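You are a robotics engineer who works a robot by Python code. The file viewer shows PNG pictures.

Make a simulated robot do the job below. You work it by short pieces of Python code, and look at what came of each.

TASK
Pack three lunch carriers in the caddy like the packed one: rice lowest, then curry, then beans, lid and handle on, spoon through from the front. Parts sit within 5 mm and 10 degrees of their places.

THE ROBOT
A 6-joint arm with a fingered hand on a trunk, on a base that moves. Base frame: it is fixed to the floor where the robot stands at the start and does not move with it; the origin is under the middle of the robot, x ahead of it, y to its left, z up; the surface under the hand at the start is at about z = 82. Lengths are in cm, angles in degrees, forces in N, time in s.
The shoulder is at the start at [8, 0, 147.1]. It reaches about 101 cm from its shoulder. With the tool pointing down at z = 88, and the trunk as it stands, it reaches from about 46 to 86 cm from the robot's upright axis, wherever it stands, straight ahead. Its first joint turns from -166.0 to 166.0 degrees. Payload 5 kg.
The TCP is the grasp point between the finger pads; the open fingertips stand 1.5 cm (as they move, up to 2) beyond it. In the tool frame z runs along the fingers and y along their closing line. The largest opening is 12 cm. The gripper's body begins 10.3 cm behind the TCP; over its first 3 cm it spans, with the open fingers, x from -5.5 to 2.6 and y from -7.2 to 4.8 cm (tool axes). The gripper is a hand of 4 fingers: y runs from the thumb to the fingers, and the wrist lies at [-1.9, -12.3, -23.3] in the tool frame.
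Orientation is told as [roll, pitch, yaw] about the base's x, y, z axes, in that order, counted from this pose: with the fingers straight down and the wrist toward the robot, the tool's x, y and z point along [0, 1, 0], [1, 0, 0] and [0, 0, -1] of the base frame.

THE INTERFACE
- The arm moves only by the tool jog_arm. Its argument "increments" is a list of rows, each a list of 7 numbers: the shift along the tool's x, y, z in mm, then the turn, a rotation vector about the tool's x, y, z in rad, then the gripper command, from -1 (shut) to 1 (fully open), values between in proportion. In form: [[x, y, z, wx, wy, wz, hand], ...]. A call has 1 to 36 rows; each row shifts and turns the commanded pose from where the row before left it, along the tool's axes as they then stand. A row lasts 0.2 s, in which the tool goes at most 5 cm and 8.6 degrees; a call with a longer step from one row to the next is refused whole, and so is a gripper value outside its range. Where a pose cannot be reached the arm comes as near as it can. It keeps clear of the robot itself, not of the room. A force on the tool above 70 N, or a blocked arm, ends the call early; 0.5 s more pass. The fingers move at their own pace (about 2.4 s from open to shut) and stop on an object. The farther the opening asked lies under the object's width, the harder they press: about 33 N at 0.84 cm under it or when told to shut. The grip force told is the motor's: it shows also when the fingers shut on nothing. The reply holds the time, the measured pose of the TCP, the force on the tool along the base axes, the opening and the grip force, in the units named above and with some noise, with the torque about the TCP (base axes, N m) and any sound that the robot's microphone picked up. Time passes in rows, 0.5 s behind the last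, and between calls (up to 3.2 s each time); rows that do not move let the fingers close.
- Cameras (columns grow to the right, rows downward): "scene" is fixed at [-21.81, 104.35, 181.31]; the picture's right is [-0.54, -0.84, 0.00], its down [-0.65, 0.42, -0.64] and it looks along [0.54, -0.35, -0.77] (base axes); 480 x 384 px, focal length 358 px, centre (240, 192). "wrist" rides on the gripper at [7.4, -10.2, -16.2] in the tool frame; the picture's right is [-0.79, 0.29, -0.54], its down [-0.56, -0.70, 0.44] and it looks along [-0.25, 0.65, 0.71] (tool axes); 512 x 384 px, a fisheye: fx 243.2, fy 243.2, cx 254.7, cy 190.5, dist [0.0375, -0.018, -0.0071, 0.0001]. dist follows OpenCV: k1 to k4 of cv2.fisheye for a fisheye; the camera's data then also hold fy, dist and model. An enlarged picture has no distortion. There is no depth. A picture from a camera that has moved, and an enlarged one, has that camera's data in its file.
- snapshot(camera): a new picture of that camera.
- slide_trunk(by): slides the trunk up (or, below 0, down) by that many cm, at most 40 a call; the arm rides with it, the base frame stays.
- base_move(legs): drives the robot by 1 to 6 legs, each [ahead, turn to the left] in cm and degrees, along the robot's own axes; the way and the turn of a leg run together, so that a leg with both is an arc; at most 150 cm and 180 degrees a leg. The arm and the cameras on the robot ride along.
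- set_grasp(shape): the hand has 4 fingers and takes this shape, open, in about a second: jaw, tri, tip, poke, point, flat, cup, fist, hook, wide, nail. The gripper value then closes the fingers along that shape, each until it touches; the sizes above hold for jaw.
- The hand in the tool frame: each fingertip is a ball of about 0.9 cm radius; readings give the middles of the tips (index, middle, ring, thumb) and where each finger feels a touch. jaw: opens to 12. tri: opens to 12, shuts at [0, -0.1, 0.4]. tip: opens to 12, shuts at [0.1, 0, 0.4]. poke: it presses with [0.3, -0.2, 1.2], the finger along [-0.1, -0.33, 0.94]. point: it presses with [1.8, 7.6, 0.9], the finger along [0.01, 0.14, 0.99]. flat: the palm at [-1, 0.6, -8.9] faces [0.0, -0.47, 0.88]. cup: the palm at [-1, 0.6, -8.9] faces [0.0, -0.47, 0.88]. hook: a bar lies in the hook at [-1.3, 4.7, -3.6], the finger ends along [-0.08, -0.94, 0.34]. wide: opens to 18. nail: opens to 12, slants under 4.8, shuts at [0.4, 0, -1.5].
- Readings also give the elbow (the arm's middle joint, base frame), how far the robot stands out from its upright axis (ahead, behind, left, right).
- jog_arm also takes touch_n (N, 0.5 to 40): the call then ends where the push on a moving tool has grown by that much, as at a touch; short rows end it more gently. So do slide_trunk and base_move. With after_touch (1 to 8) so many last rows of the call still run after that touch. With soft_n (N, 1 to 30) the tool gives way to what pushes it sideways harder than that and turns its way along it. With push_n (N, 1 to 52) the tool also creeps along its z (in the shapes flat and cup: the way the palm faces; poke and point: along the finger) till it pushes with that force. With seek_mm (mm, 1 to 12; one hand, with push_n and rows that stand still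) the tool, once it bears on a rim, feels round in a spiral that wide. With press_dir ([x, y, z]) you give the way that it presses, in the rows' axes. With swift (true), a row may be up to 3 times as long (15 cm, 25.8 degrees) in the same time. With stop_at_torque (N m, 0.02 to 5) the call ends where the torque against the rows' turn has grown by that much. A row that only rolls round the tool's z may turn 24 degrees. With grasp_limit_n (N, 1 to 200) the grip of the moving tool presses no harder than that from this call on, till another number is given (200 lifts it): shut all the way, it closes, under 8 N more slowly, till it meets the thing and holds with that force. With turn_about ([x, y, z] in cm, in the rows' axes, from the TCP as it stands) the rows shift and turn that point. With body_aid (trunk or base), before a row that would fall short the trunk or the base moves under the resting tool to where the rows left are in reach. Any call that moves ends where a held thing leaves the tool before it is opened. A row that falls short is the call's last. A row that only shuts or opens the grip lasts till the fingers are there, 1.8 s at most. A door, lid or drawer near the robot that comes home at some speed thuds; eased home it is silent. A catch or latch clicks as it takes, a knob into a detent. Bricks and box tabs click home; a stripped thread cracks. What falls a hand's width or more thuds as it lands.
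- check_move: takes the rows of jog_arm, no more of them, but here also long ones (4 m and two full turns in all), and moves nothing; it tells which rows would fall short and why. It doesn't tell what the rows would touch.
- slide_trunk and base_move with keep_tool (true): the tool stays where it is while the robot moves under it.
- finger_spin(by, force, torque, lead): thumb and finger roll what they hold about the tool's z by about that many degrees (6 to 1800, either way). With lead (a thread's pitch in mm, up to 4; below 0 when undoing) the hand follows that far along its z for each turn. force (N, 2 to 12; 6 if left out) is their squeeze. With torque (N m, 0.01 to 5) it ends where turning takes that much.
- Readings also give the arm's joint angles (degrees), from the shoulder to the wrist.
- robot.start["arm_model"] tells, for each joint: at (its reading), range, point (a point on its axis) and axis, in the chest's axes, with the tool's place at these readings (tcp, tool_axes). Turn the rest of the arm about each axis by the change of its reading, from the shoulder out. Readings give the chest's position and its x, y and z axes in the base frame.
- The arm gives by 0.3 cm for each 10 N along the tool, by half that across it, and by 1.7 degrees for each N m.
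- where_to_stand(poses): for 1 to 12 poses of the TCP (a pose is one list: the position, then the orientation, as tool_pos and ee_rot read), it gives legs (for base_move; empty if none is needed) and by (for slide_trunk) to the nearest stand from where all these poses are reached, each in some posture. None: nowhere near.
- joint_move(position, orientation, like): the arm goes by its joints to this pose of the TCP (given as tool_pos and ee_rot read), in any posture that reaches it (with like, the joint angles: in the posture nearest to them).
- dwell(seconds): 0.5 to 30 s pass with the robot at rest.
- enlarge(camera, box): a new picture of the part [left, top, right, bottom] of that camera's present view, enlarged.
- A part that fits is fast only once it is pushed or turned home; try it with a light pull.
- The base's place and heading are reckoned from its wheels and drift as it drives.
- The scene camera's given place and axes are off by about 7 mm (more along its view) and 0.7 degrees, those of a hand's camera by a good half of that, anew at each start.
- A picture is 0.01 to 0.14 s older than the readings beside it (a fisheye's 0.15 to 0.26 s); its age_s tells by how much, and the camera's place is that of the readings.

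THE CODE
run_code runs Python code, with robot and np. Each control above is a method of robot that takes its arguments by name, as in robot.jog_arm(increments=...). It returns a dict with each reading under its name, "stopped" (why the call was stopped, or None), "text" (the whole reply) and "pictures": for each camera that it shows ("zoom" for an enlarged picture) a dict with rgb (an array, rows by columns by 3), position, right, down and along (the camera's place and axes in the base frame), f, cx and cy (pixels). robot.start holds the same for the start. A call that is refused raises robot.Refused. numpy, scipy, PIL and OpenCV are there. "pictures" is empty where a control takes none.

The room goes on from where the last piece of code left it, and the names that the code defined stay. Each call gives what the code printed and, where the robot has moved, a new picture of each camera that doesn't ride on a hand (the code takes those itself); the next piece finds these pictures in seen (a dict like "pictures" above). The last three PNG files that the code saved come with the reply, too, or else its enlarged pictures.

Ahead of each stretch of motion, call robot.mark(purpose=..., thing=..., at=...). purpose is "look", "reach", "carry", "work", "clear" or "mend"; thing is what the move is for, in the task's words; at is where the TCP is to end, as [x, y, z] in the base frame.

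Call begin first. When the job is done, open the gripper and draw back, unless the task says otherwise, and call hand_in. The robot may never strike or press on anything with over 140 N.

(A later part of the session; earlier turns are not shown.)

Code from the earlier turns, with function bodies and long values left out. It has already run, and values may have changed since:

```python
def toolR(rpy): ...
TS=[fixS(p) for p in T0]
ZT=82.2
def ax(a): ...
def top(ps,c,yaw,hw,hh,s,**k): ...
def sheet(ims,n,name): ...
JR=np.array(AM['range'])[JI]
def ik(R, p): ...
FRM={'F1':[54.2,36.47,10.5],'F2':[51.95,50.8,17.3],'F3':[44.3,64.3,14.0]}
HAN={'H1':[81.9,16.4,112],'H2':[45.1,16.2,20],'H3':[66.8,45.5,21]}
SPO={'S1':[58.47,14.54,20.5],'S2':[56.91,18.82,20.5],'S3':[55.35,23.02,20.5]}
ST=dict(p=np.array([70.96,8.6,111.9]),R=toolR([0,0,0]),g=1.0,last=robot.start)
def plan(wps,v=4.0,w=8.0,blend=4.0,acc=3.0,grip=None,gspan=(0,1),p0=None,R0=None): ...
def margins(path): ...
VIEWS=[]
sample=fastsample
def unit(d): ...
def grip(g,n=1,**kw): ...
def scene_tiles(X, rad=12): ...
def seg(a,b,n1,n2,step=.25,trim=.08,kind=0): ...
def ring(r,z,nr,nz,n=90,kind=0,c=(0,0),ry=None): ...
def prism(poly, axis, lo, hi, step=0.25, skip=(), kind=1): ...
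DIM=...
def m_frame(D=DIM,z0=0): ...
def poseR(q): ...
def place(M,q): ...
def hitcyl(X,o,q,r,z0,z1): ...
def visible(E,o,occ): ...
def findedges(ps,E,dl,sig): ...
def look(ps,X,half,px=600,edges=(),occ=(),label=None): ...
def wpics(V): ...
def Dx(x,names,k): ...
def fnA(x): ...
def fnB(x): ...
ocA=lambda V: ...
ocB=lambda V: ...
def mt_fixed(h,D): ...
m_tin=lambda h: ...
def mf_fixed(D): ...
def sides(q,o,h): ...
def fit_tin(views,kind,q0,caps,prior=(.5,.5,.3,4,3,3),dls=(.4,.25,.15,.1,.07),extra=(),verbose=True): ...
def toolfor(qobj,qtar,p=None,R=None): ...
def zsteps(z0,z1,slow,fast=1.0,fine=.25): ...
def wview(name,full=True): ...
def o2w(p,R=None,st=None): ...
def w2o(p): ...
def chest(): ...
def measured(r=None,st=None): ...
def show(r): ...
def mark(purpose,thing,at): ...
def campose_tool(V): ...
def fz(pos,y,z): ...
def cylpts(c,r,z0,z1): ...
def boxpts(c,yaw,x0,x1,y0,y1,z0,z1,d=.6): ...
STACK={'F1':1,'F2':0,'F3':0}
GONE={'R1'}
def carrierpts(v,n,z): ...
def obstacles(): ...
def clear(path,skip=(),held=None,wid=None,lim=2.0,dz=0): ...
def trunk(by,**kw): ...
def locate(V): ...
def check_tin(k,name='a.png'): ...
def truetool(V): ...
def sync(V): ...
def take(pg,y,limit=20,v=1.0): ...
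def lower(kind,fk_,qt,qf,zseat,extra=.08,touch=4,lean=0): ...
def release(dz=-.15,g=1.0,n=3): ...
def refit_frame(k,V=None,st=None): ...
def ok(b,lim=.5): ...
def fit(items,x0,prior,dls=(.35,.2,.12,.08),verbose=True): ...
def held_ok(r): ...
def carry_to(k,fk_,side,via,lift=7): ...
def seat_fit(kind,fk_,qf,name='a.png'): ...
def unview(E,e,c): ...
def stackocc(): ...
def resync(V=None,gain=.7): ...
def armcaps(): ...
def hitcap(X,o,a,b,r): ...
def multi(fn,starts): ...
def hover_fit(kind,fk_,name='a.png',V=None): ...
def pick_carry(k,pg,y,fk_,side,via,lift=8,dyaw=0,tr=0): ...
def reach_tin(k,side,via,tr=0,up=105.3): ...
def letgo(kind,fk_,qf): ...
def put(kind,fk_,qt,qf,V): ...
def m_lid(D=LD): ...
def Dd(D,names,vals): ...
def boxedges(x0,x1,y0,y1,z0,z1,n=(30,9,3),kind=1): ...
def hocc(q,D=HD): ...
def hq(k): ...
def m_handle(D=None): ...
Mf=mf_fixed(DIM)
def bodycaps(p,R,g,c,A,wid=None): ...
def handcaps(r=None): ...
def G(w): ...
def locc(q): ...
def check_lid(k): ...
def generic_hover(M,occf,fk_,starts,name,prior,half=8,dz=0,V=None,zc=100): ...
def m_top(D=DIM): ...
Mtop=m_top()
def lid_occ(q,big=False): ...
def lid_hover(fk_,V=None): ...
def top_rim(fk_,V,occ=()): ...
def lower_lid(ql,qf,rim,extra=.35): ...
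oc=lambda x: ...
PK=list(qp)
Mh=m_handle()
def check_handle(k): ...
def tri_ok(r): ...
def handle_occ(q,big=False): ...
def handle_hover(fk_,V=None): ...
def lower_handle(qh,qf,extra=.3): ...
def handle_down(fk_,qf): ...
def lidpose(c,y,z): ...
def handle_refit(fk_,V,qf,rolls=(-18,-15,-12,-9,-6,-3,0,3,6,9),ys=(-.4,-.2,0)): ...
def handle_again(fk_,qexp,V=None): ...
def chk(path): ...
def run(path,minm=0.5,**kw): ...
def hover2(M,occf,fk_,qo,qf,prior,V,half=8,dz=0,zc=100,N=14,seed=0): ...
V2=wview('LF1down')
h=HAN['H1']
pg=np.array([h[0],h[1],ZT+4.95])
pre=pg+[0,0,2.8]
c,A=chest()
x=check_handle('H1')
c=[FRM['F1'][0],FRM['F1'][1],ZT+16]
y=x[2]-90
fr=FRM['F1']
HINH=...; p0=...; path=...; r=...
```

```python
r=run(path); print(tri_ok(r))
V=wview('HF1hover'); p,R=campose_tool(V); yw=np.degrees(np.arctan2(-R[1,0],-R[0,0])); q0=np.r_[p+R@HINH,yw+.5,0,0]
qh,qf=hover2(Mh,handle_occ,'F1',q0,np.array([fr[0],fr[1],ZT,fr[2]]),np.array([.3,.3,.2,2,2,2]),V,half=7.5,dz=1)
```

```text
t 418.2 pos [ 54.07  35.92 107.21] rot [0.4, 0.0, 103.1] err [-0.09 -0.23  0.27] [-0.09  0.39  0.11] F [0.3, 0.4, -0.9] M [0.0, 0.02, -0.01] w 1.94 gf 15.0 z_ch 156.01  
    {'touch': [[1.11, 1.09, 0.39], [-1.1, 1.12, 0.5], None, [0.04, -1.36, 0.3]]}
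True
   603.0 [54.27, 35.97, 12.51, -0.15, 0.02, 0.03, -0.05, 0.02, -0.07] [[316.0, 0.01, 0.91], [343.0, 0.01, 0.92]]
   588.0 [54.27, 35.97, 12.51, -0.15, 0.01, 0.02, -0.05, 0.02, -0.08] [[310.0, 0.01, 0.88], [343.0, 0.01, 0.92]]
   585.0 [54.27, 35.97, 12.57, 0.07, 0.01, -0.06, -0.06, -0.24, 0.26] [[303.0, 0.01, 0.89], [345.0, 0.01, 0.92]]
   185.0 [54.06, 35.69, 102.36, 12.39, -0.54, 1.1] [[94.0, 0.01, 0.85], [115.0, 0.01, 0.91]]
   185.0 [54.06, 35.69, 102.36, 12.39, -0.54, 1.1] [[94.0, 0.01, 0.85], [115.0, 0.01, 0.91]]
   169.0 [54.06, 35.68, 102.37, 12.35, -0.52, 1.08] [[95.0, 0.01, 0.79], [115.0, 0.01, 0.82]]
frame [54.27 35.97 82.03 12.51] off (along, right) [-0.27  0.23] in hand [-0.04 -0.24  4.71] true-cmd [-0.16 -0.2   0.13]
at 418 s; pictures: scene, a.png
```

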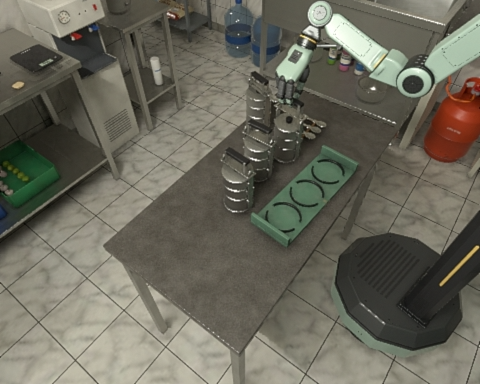

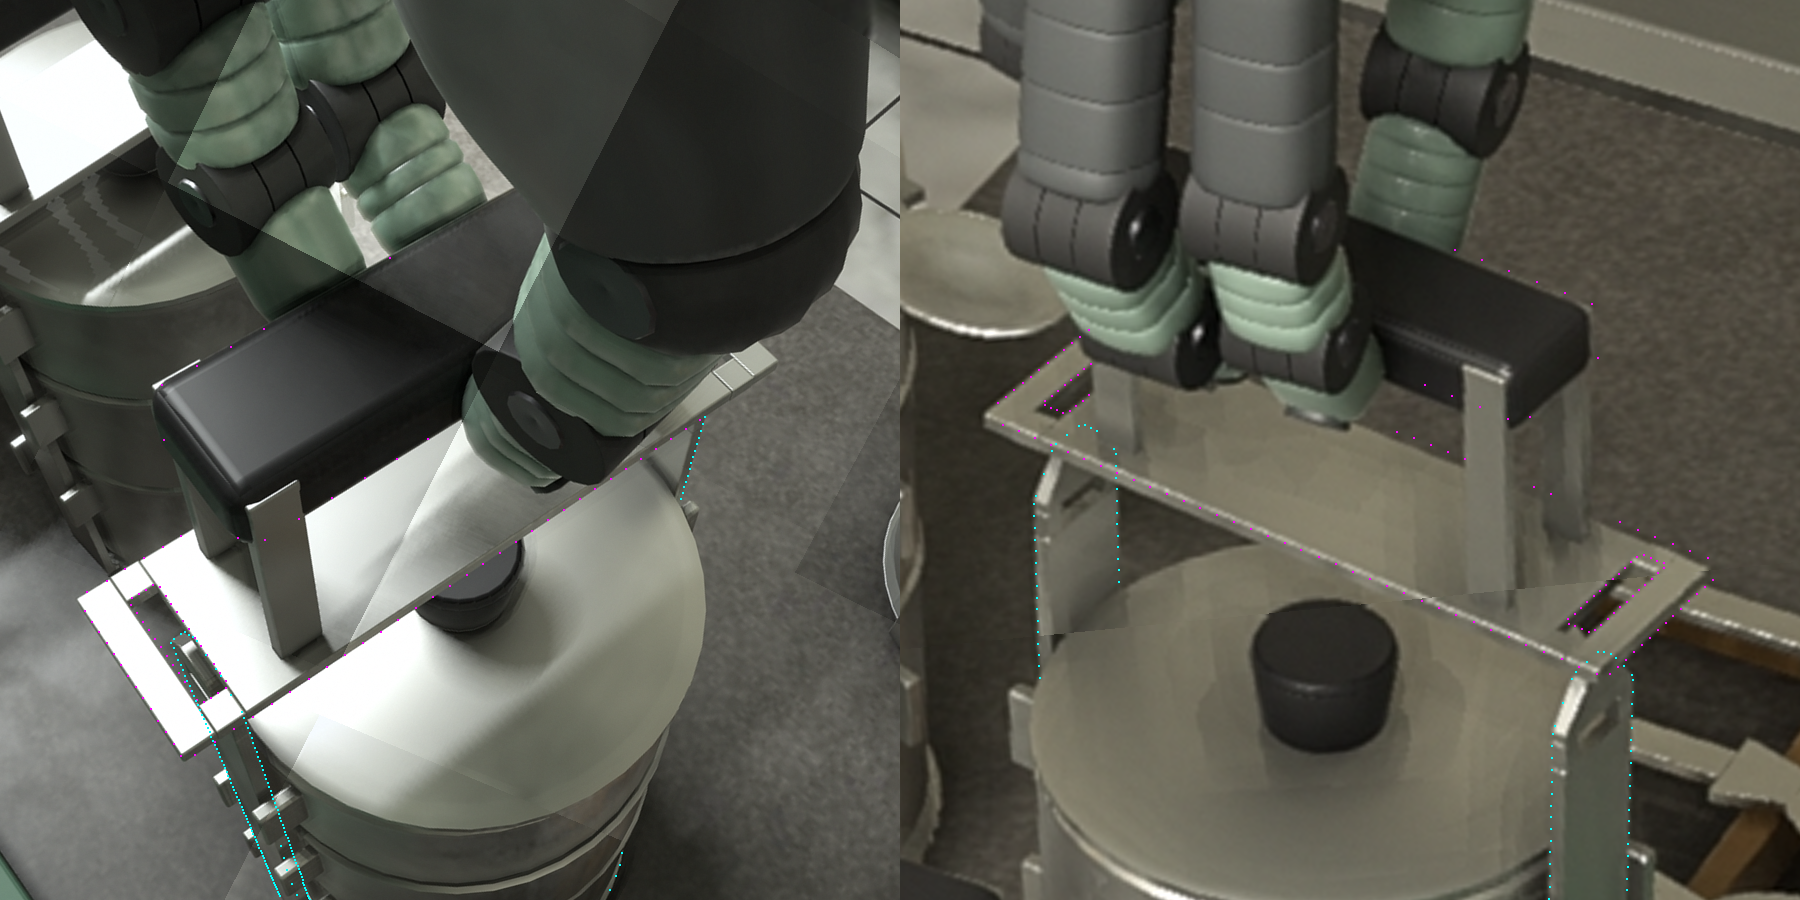

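```python
d=unit(qh[:3]-wpics(V)[0]['position']); qh=qh+np.r_[d*.17,0,0,0]; qh[4:]*=.7
p1,R1=toolfor(qh,[qf[0],qf[1],ZT+DIM['uh']+.35,qf[3],0,0])
r=run(plan([(p1,R1)],v=.3,w=1.0,acc=1.0),touch_n=3)
V=wview('HF1again')
qh2,qf2=hover2(Mh,handle_occ,'F1',np.array([qf[0],qf[1],ZT+DIM['uh']+.35,qf[3],0,0]),qf,np.array([.3,.3,.2,2,2,2]),V,half=7.5,dz=1)
u,rr=ax(qf2[3]); c=qf2[:3]-u*5.37+[0,0,19.3]; st=scene_tiles(c,5)
sheet([look(ps,c,2,700,ed,handcaps()) for ed in ([],[place(Mh,qh2),place(np.vstack([Mf,Mtop]),qf2)]) for ps in (wpics(V),st)],2,'b.png')
```

```text
t 419.5 pos [ 54.2   36.1  106.69] rot [-0.4, 0.1, 103.1] err [-0.07 -0.23  0.32] [-0.39  0.36 -0.01] F [0.2, 0.7, -1.0] M [-0.01, -0.02, 0.0] w 1.94 gf 14.8 z_ch 156.01  
    {'touch': [[1.18, 1.13, 0.43], [-1.13, 1.08, 0.5], None, [0.0, -1.39, 0.29]]}
   476.0 [54.27, 35.97, 12.51, -0.03, 0.01, 0.03, -0.03, 0.06, -0.04] [[282.0, 0.01, 0.79], [277.0, 0.01, 0.92]]
   475.0 [54.27, 35.97, 12.49, -0.07, -0.09, 0.02, 0.18, 0.13, 0.06] [[264.0, 0.01, 0.84], [280.0, 0.01, 0.91]]
   472.0 [54.27, 35.97, 12.52, -0.08, -0.06, -0.0, 0.19, 0.14, 0.01] [[262.0, 0.01, 0.81], [281.0, 0.01, 0.92]]
   198.0 [54.26, 36.07, 101.78, 12.38, -0.28, 0.4] [[87.0, 0.01, 0.97], [129.0, 0.01, 0.88]]
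   198.0 [54.26, 36.07, 101.78, 12.38, -0.28, 0.4] [[87.0, 0.01, 0.97], [129.0, 0.01, 0.88]]
   195.0 [54.26, 36.07, 101.78, 12.35, -0.31, 0.39] [[87.0, 0.0, 0.93], [129.0, 0.01, 0.88]]
frame [54.27 35.97 82.03 12.51] off (along, right) [ 0.01 -0.1 ] in hand [ 0.01 -0.23  4.74] true-cmd [-0.08 -0.02  0.15]
at 420 s; pictures: scene, a.png, b.png
```

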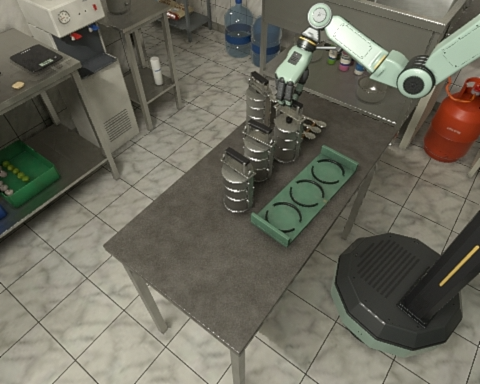

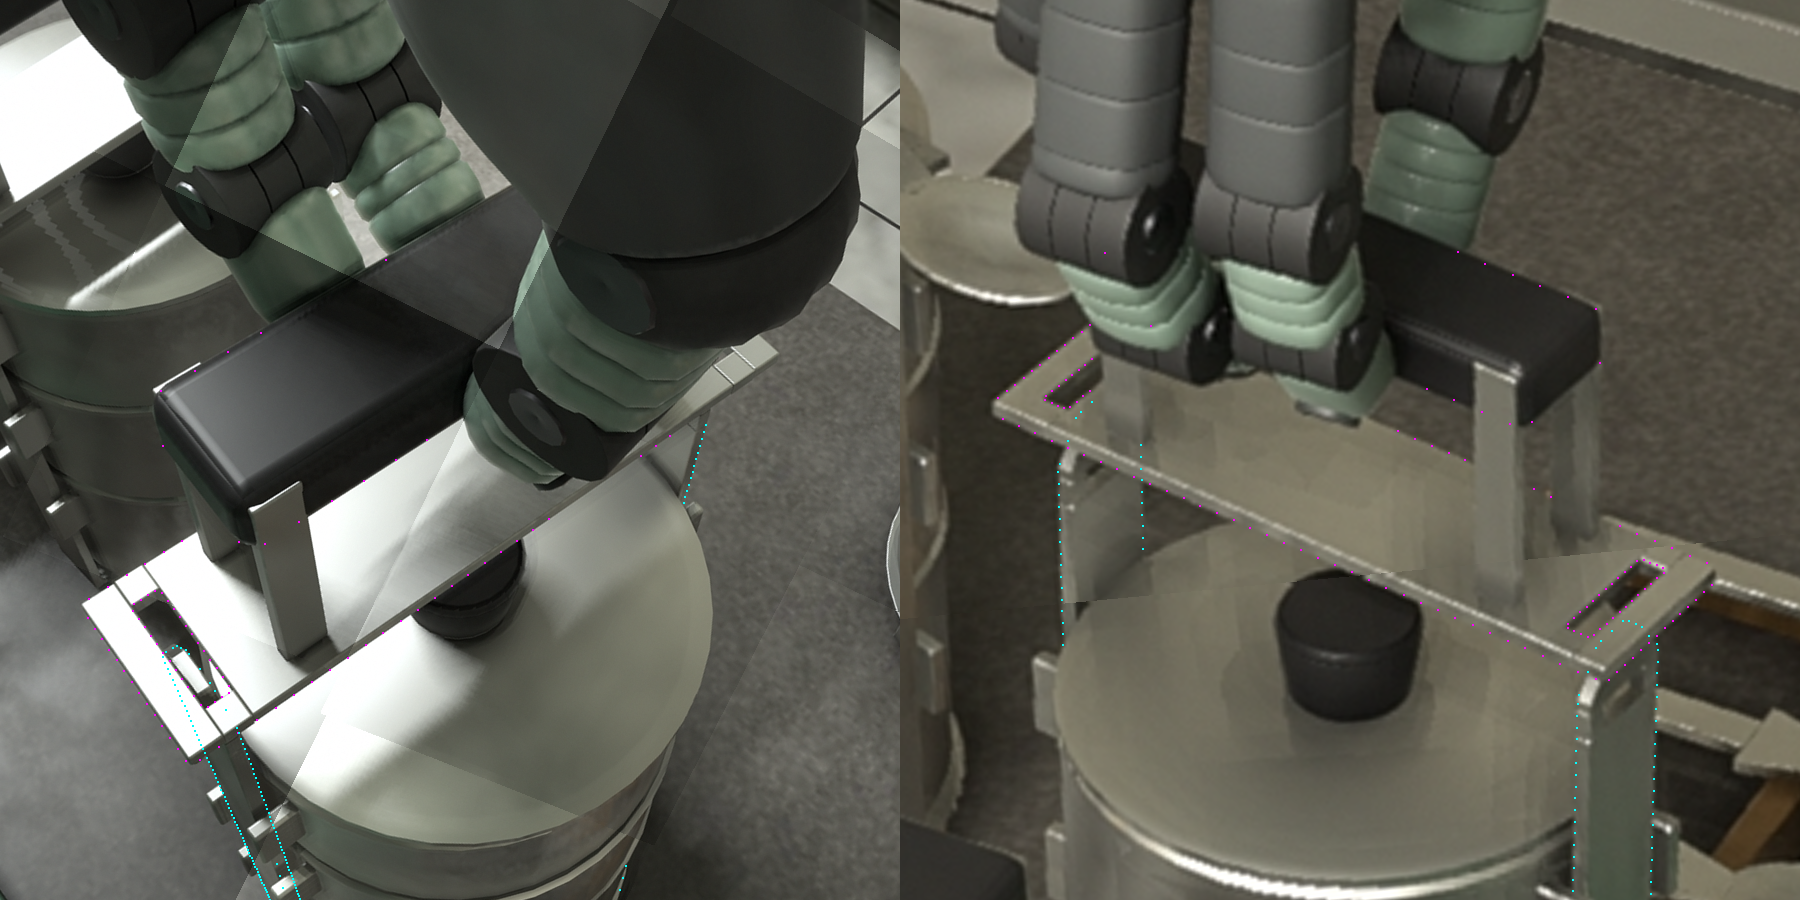

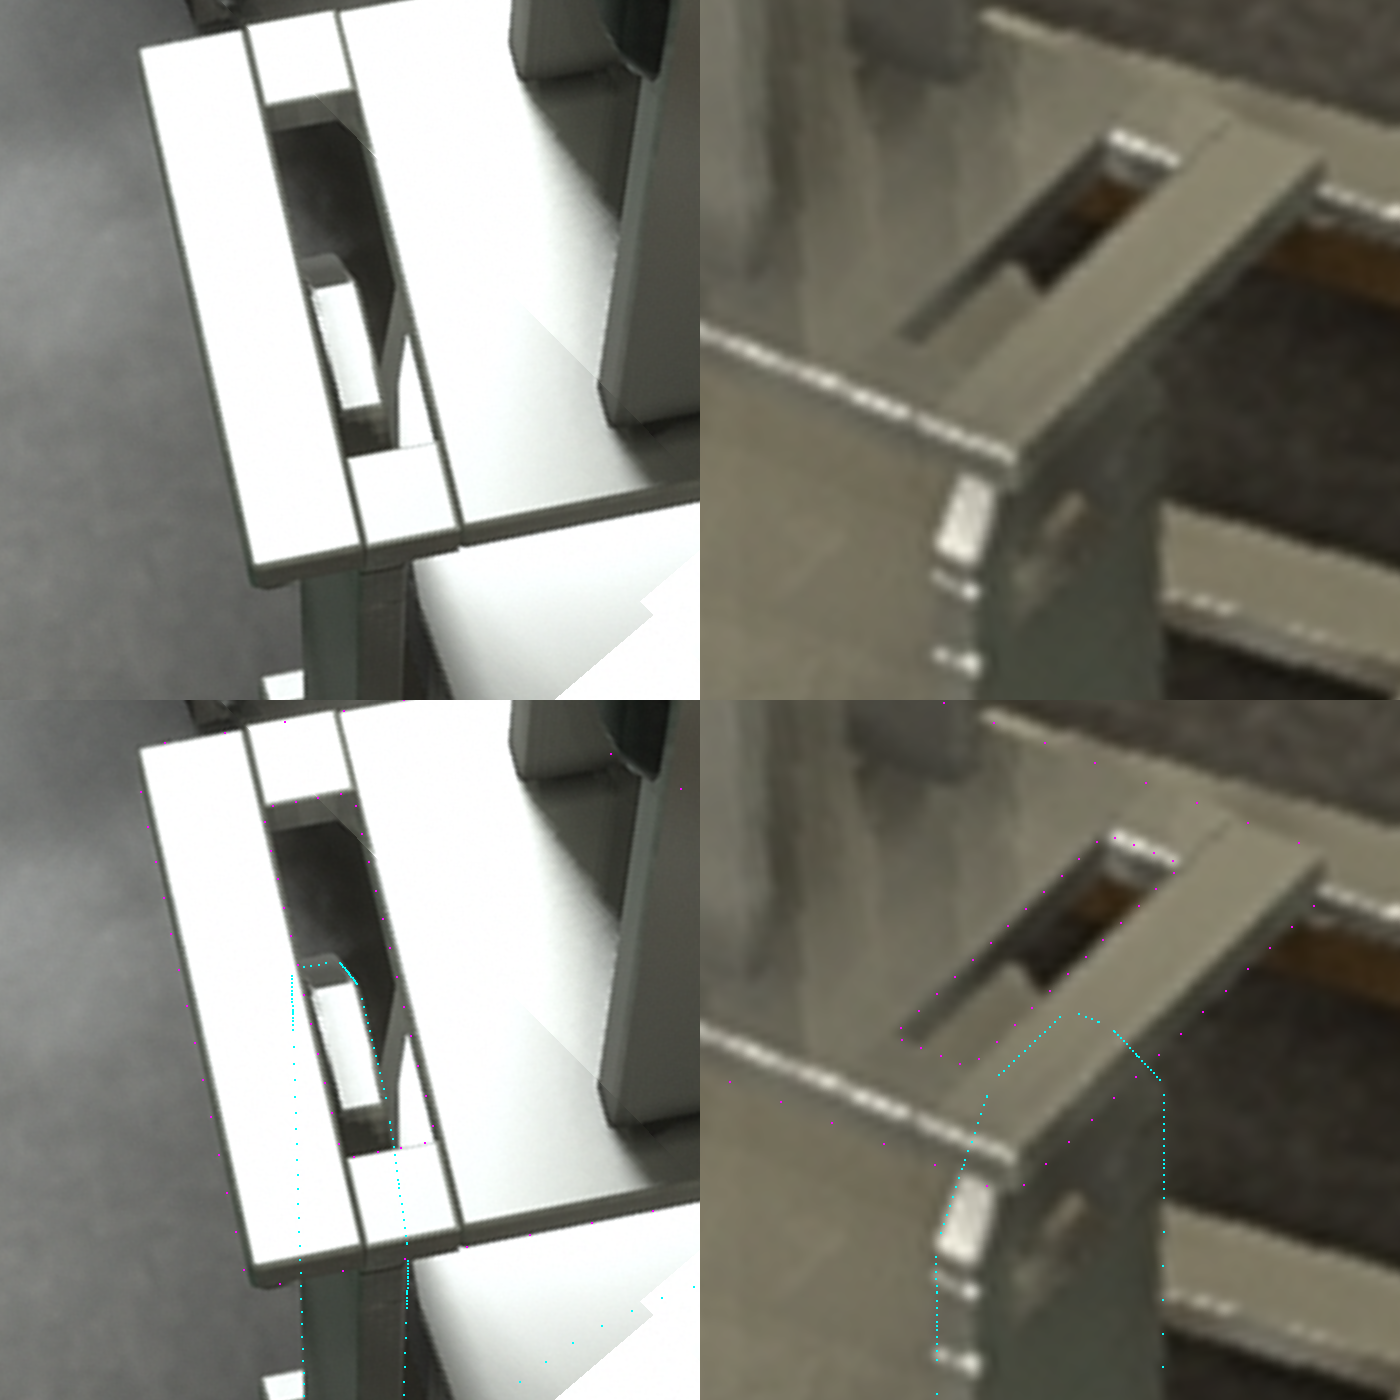

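```python
HINH=np.array([0,-.23,4.8]); r=lower_handle(qh2,qf2,extra=.35); V2=handle_down('F1',qf2)
```

```text
t 423.1 pos [ 54.32  36.01 104.07] rot [-0.7, -0.2, 103.1] err [0. 0. 0.] [0. 0. 0.] F [-0.4, 0.4, 0.4] M [0.0, 0.02, 0.02] w 1.88 gf 14.8 z_ch 155.91 STOP stopped in row 16: the force on the tool changed by as much as was asked; the commanded pose now lies on the row's line, as far along as the tool got
    {'touch': [[1.21, 1.0, 0.57], [-1.15, 0.96, 0.52], None, [0.01, -1.54, 0.42]], 'stopped in row 16': "the force on the tool changed by as much as was asked; the commanded pose now lies on the row's line, as far along as the tool got"}
plate bottom over table 17.24565869149282
at 423 s; pictures: scene, b.png
```

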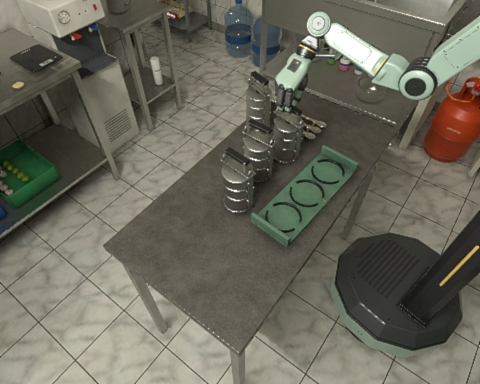

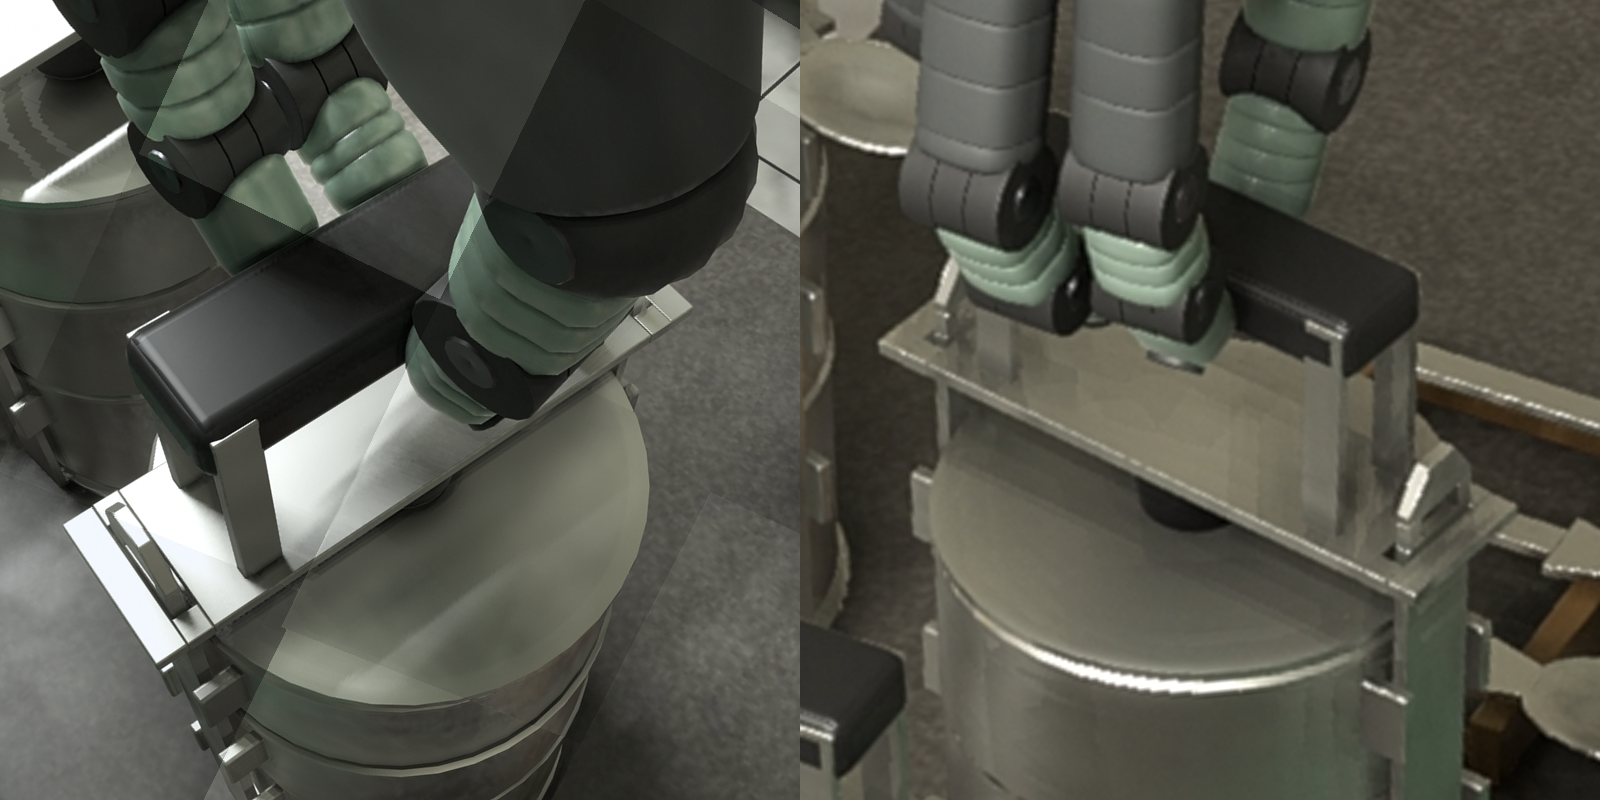

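```python
resync(V2); mark('clear','handle',ST['p']+[0,0,4])
r=grip(G(4.7),3); print(r.get('touch')); STACK['F1']=5; FRM['F1']=[qf2[0],qf2[1],qf2[3]]
print([(v['name'],v['stand']) for v in VIEWS]); print(SPO)
Vn={v['name']:v for v in VIEWS}
c=np.array([SPO['S2'][0],SPO['S2'][1],83.9])+ax(20.5)[0]*7
ims=[top(wpics(Vn[n]),c,20.5,8,11,40,label=n) for n in ('C0','H2pre','L1pre')]+[top(TS,c,20.5,8,11,40,label='scene')]
sheet(ims[:2],2,'a.png'); sheet(ims[2:],2,'b.png')
```

```text
resync [-0.18  0.22  0.  ] [-0.02  0.01  0.1 ]
t 425.1 pos [ 54.32  36.02 104.06] rot [-0.7, -0.3, 103.1] err [ 0.13 -0.15 -0.01] [ 0.11  0.01 -0.07] F [0.1, 0.5, 0.2] M [0.01, -0.03, -0.01] w 4.55 gf 0.0 z_ch 155.92  
    {'mean force': [-0.12, 0.01, 0.4]}
None
[('start', 0), ('R1pre', 0), ('R1held', 0), ('R1pre2', 0), ('R1low', 0), ('R1held', 0), ('R1hover', 0), ('R1down', 0), ('F1after', 0), ('F1after2', 0), ('A0', 1), ('R2pre', 1), ('RF3hover', 1), ('C3pre', 1), ('CF3hover', 1), ('CF3down', 1), ('B1pre', 1), ('BF3hover', 1), ('BF3down', 1), ('R3pre', 1), ('RF2hover', 1), ('RF2down', 1), ('C2pre', 1), ('CF1hover', 1), ('CF1down', 1), ('C1pre', 1), ('CF2hover', 1), ('CF2down', 1), ('CF2down2', 1), ('B2pre', 1), ('BF2hover', 1), ('BF2down', 1), ('B3pre', 1), ('BF1hover', 1), ('BF1down', 1), ('F1open', 1), ('tri', 1), ('L3pre', 1), ('L3held', 1), ('LF2hover', 1), ('LF2down', 1), ('H3pre', 1), ('H3held', 1), ('HF2hover', 1), ('HF2down', 1), ('C0', 2), ('L1pre', 2), ('LF3hover', 2), ('LF3down', 2), ('H2pre', 2), ('HF3hover', 2), ('HF3again', 2), ('HF3down', 2), ('L2pre', 2), ('L2pre', 2), ('LF1hover', 2), ('LF1down', 2), ('H1pre', 2), ('HF1hover', 2), ('HF1again', 2), ('HF1down', 2)]
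{'S1': [58.47, 14.54, 20.5], 'S2': [56.91, 18.82, 20.5], 'S3': [55.35, 23.02, 20.5]}
at 425 s; pictures: scene, a.png, b.png
```

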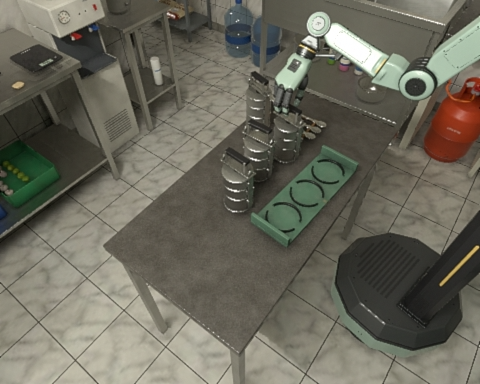

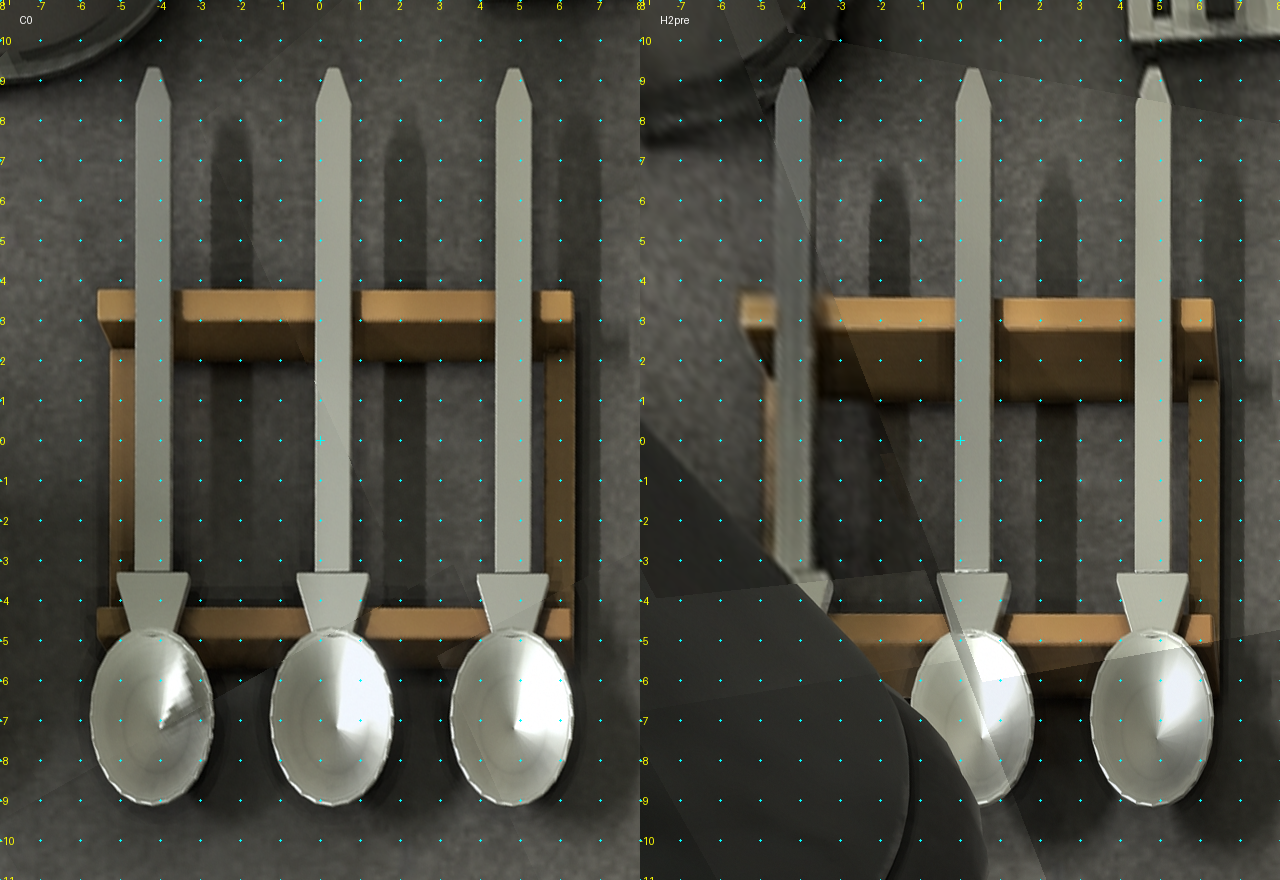

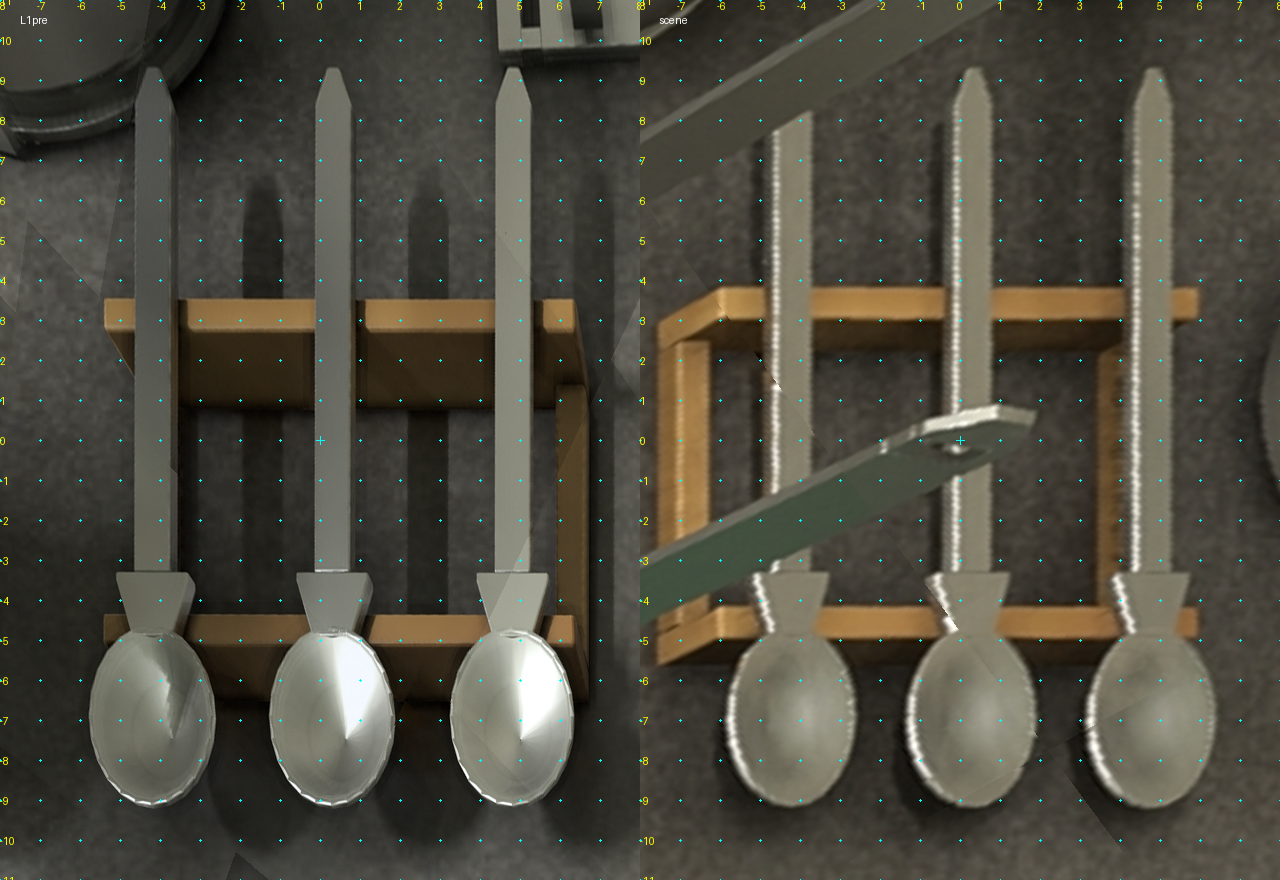

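```python
V=wview('HF1open'); V['e']=VIEWS[-3]['e'].copy() if 'e' in VIEWS[-3] else np.zeros(6); p,R=truetool(V); F=np.array(ST['last']['fingertips']); print(F)
st=scene_tiles(p+[0,0,2],9)
def capsil(o,a,b,r,n=24):
    out=[]
    for c in (a,b):
        d=unit(c-o); e1=unit(np.cross(d,[0,0,1])); e2=np.cross(d,e1); t=np.linspace(0,2*np.pi,n*2)[:,None]
        out.append(c+r*(np.cos(t)*e1+np.sin(t)*e2))
    nn=unit(np.cross(b-a,a-o))
    for s in(1,-1): out.append(np.linspace(a,b,30)+s*r*nn)
    return np.vstack(out)
def asE(X): return np.hstack([X,np.zeros((len(X),3)),np.tile([0,0,1,0,0,-1,0],(len(X),1))])
ims=[]
for ps in (wpics(V),st):
    o=ps[0]['position']; E=[]
    for i,sg,ang in((0,1,50),(3,-1,35)):
        a=p+R@F[i]; b=a+R@np.array([0,sg*np.sin(np.radians(ang)),-np.cos(np.radians(ang))])*2.0; E.append(asE(capsil(o,a,b,.9)))
    ims.append(look(ps,p+[0,0,1],6,900,E))
sheet(ims,2,'a.png')
u,rr=ax(PK[2]); c=np.array([PK[0],PK[1],ZT+18])-u*5
ims=[look(wpics(Vn[n]),c,8,800,label=n) for n in ('L1pre','H1pre','H2pre','R1pre')]
sheet(ims,2,'b.png')
```

```text
[[ 1.13  3.18  0.55]
 [-1.12  3.33  0.54]
 [-3.31 -0.82 -6.46]
 [ 0.02 -3.43  0.41]]
at 425 s; pictures: a.png, b.png
```

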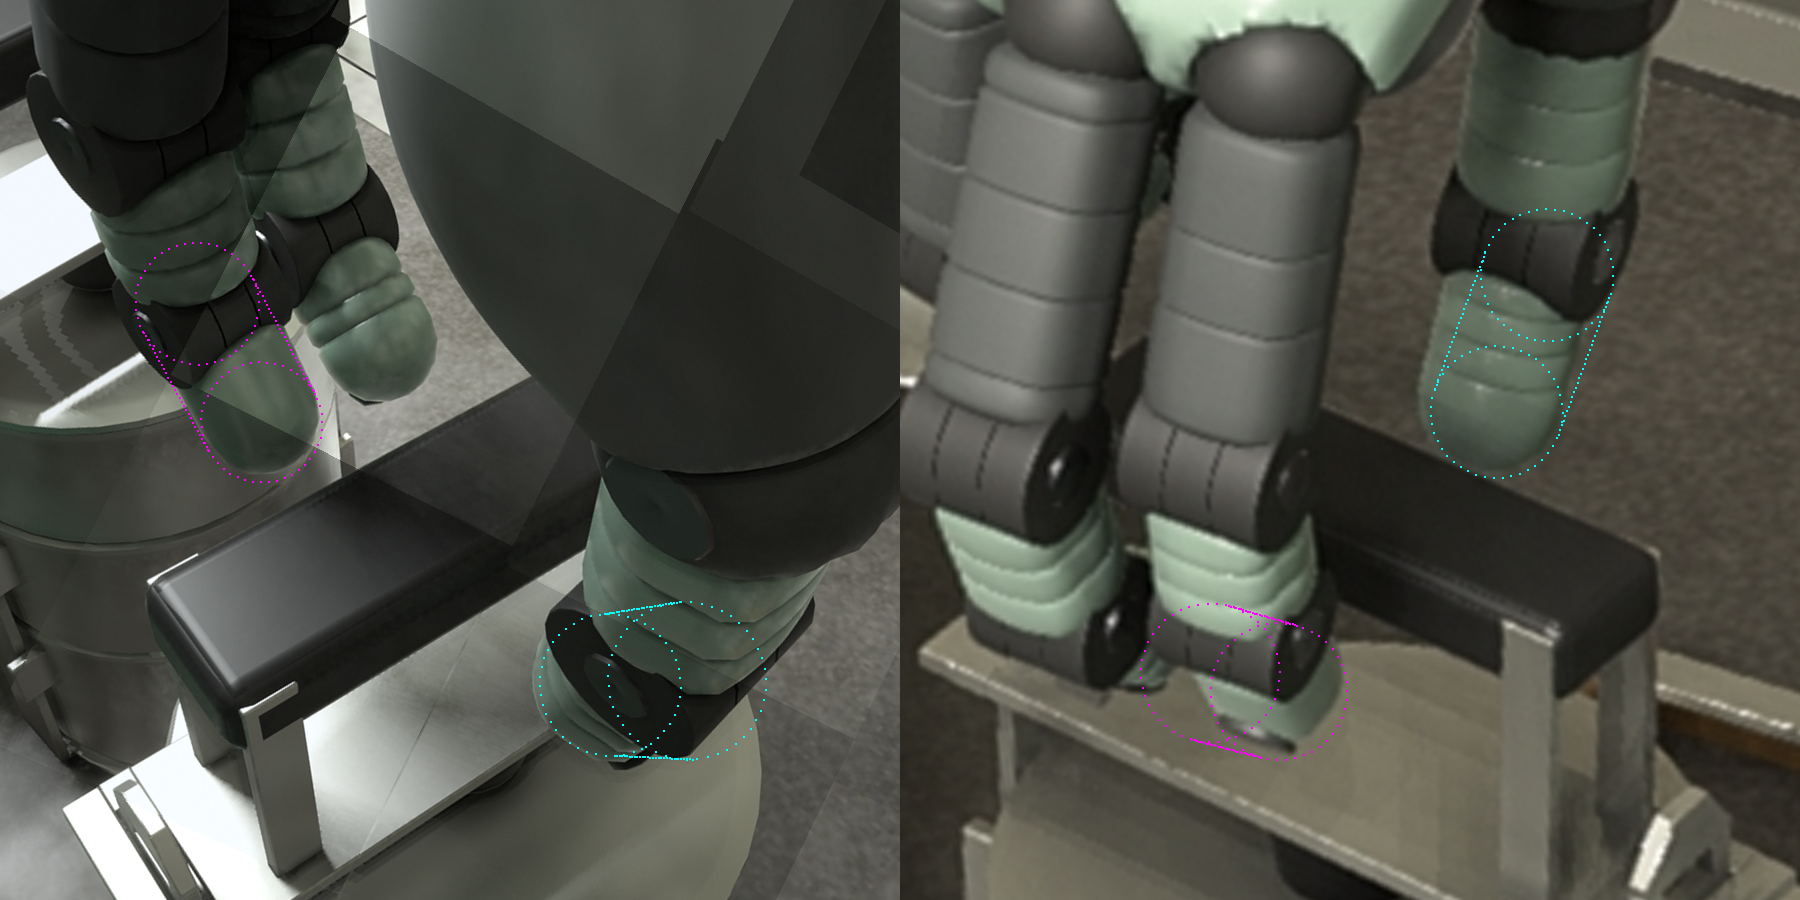

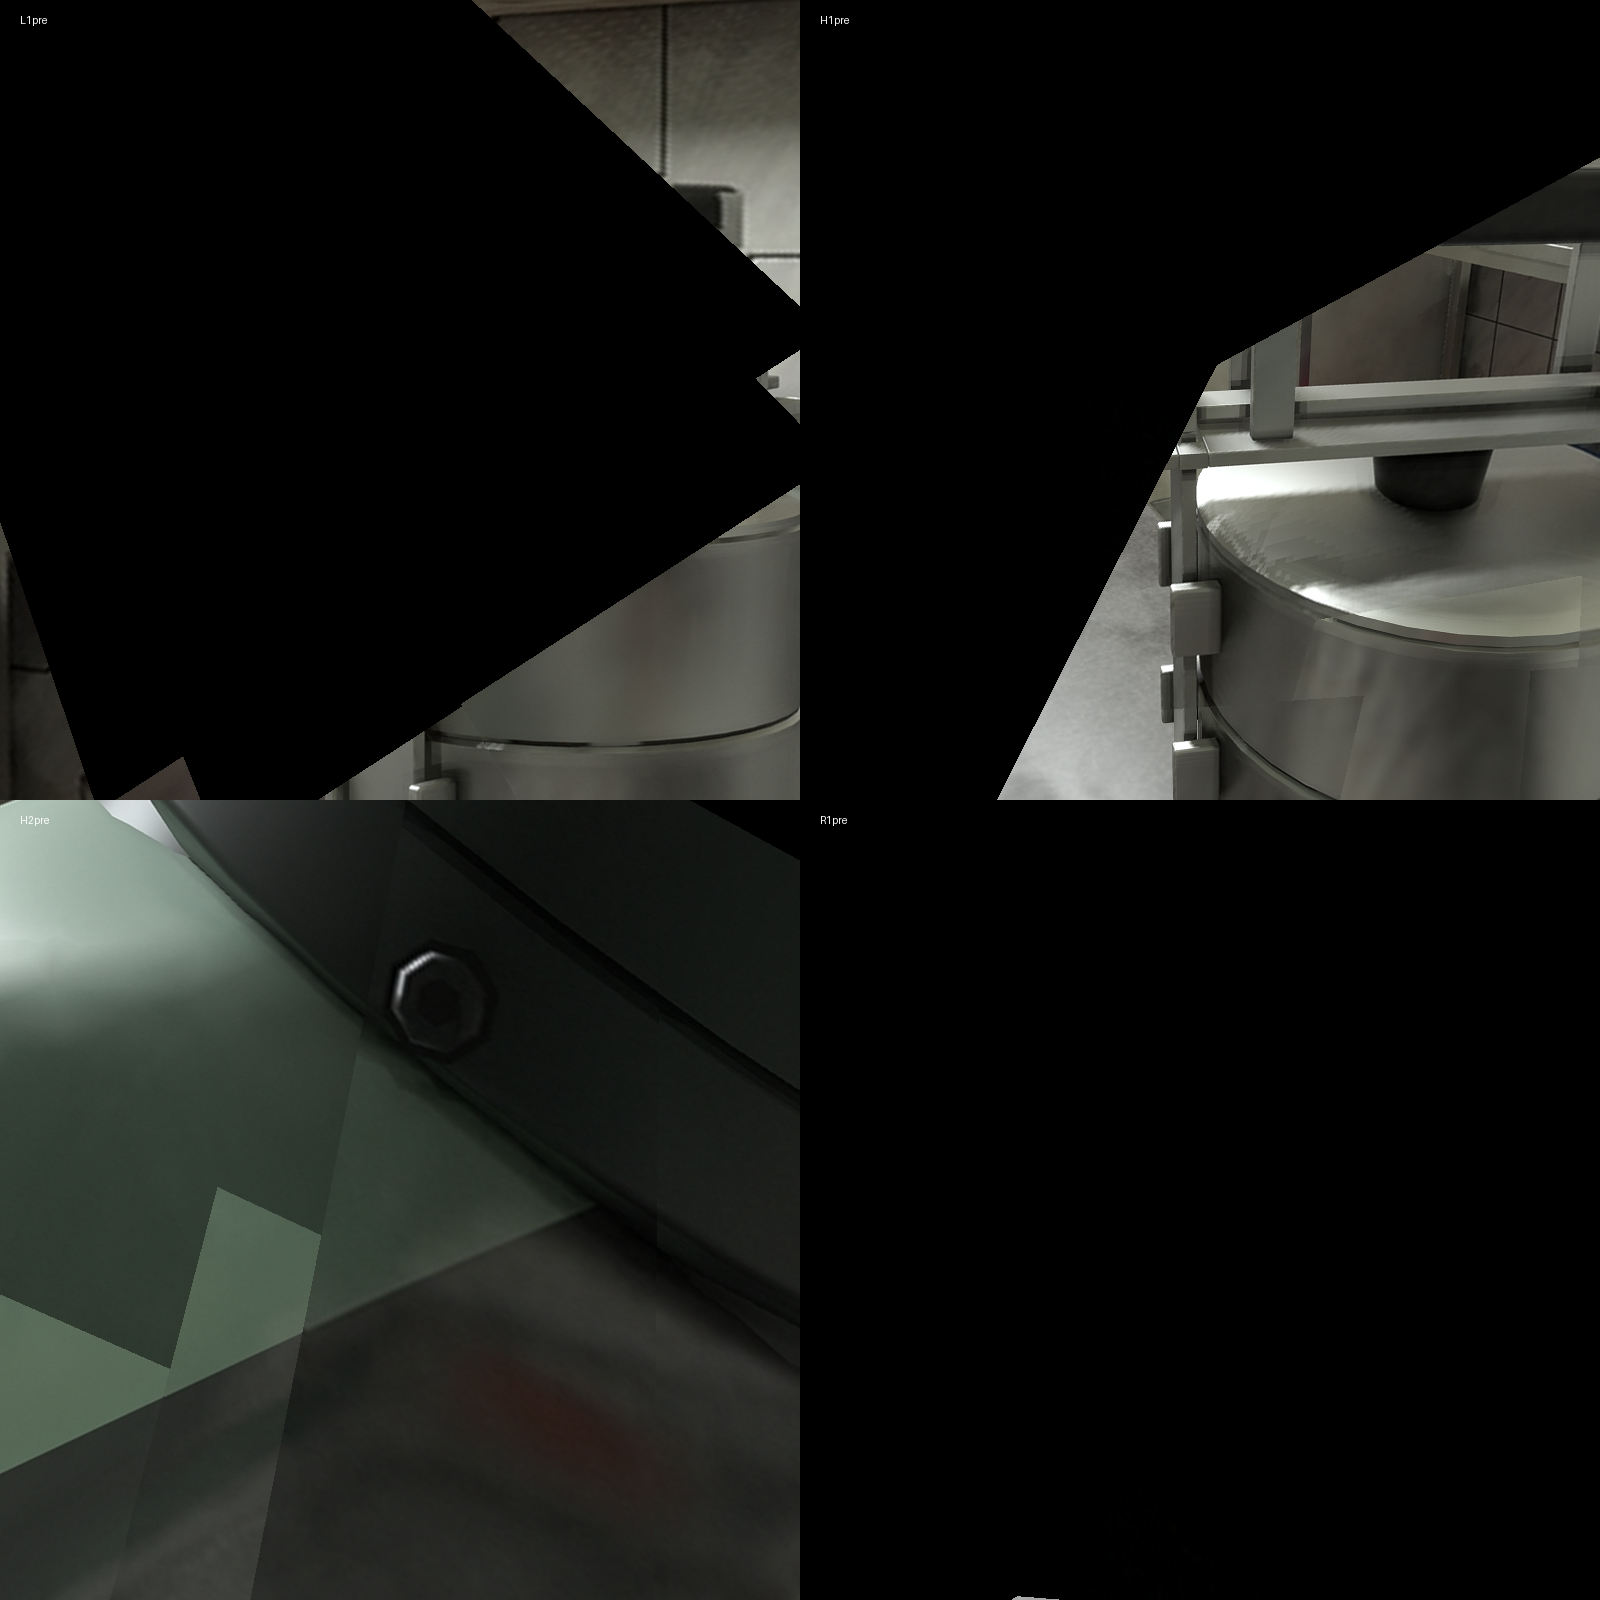

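```python
def lookray(ps,X,half,px,u,v):
    o=ps[0]['position']; X=np.array(X,float); d=unit(X-o); r=unit(np.cross(d,[0,0,1])); up=np.cross(r,d); s=px/2/half
    return o,unit(X+r*(u/s-half)+up*(half-v/s)-o)
def cross2(rs):
    A=sum(np.eye(3)-np.outer(d,d) for o,d in rs); b=sum((np.eye(3)-np.outer(d,d))@o for o,d in rs); X=np.linalg.solve(A,b)
    return X,max(np.linalg.norm(np.cross(X-o,d)) for o,d in rs)
for nm,a,b in (('index DIP',(152,333),(400,648)),('thumb IP',(615,685),(707,262)),('index PIP',(65,140),(398,475))):
    X,e=cross2([lookray(wpics(V),p+[0,0,1],6,900,*a),lookray(st,p+[0,0,1],6,900,*b)]); print(nm,R.T@(X-p),e)
c=np.array([PK[0],PK[1],ZT+18])-u*2
stp=scene_tiles(c,12)
cand=[]
for v in VIEWS:
    o=wpics(v)[0]['position']; I=sample(wpics(v),(c-u*6)[None]); 
    if I.max()>0: cand.append((round(float(np.linalg.norm(o-c))),v['name'],np.round(o-c).tolist()))
print(sorted(cand)[:25])
sheet([look(TS,c,10,900),look(wpics(Vn['C0']),c,10,900)],2,'a.png')
```

```text
index DIP [ 2.14  4.12 -1.23] 0.009618412457395632
thumb IP [ 1.07 -4.43 -1.99] 0.008043899334355719
index PIP [ 2.46  4.63 -4.47] 0.030390021444895336
[(19, 'CF1down', [-13.0, 12.0, 7.0]), (22, 'BF1down', [-13.0, 13.0, 12.0]), (22, 'F1open', [-13.0, 13.0, 12.0]), (23, 'H3held', [-3.0, 23.0, 3.0]), (23, 'H3pre', [-3.0, 23.0, 5.0]), (27, 'BF1hover', [-12.0, 13.0, 21.0]), (28, 'CF1hover', [-13.0, 13.0, 21.0]), (28, 'R1down', [-26.0, -10.0, 3.0]), (30, 'LF1down', [-24.0, -10.0, 15.0]), (32, 'RF2down', [-16.0, 28.0, 3.0]), (33, 'CF2down', [-17.0, 28.0, 7.0]), (33, 'CF2down2', [-17.0, 28.0, 7.0]), (33, 'HF1down', [-24.0, -10.0, 20.0]), (33, 'HF1open', [-24.0, -10.0, 20.0]), (33, 'LF1hover', [-24.0, -10.0, 20.0]), (34, 'BF2down', [-16.0, 28.0, 11.0]), (34, 'HF1again', [-24.0, -10.0, 22.0]), (35, 'HF1hover',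 [-24.0, -10.0, 23.0]), (35, 'L3held', [-8.0, 34.0, 0.0]), (35, 'L3pre', [-9.0, 34.0, 2.0]), (35, 'start', [-12.0, -19.0, 28.0]), (36, 'R1hover', [-26.0, -9.0, 23.0]), (37, 'F1after', [-30.0, -5.0, 22.0]), (37, 'F1after2', [-30.0, -5.0, 22.0]), (37, 'LF2down', [-19.0, 28.0, 15.0])]
at 425 s; pictures: a.png
```

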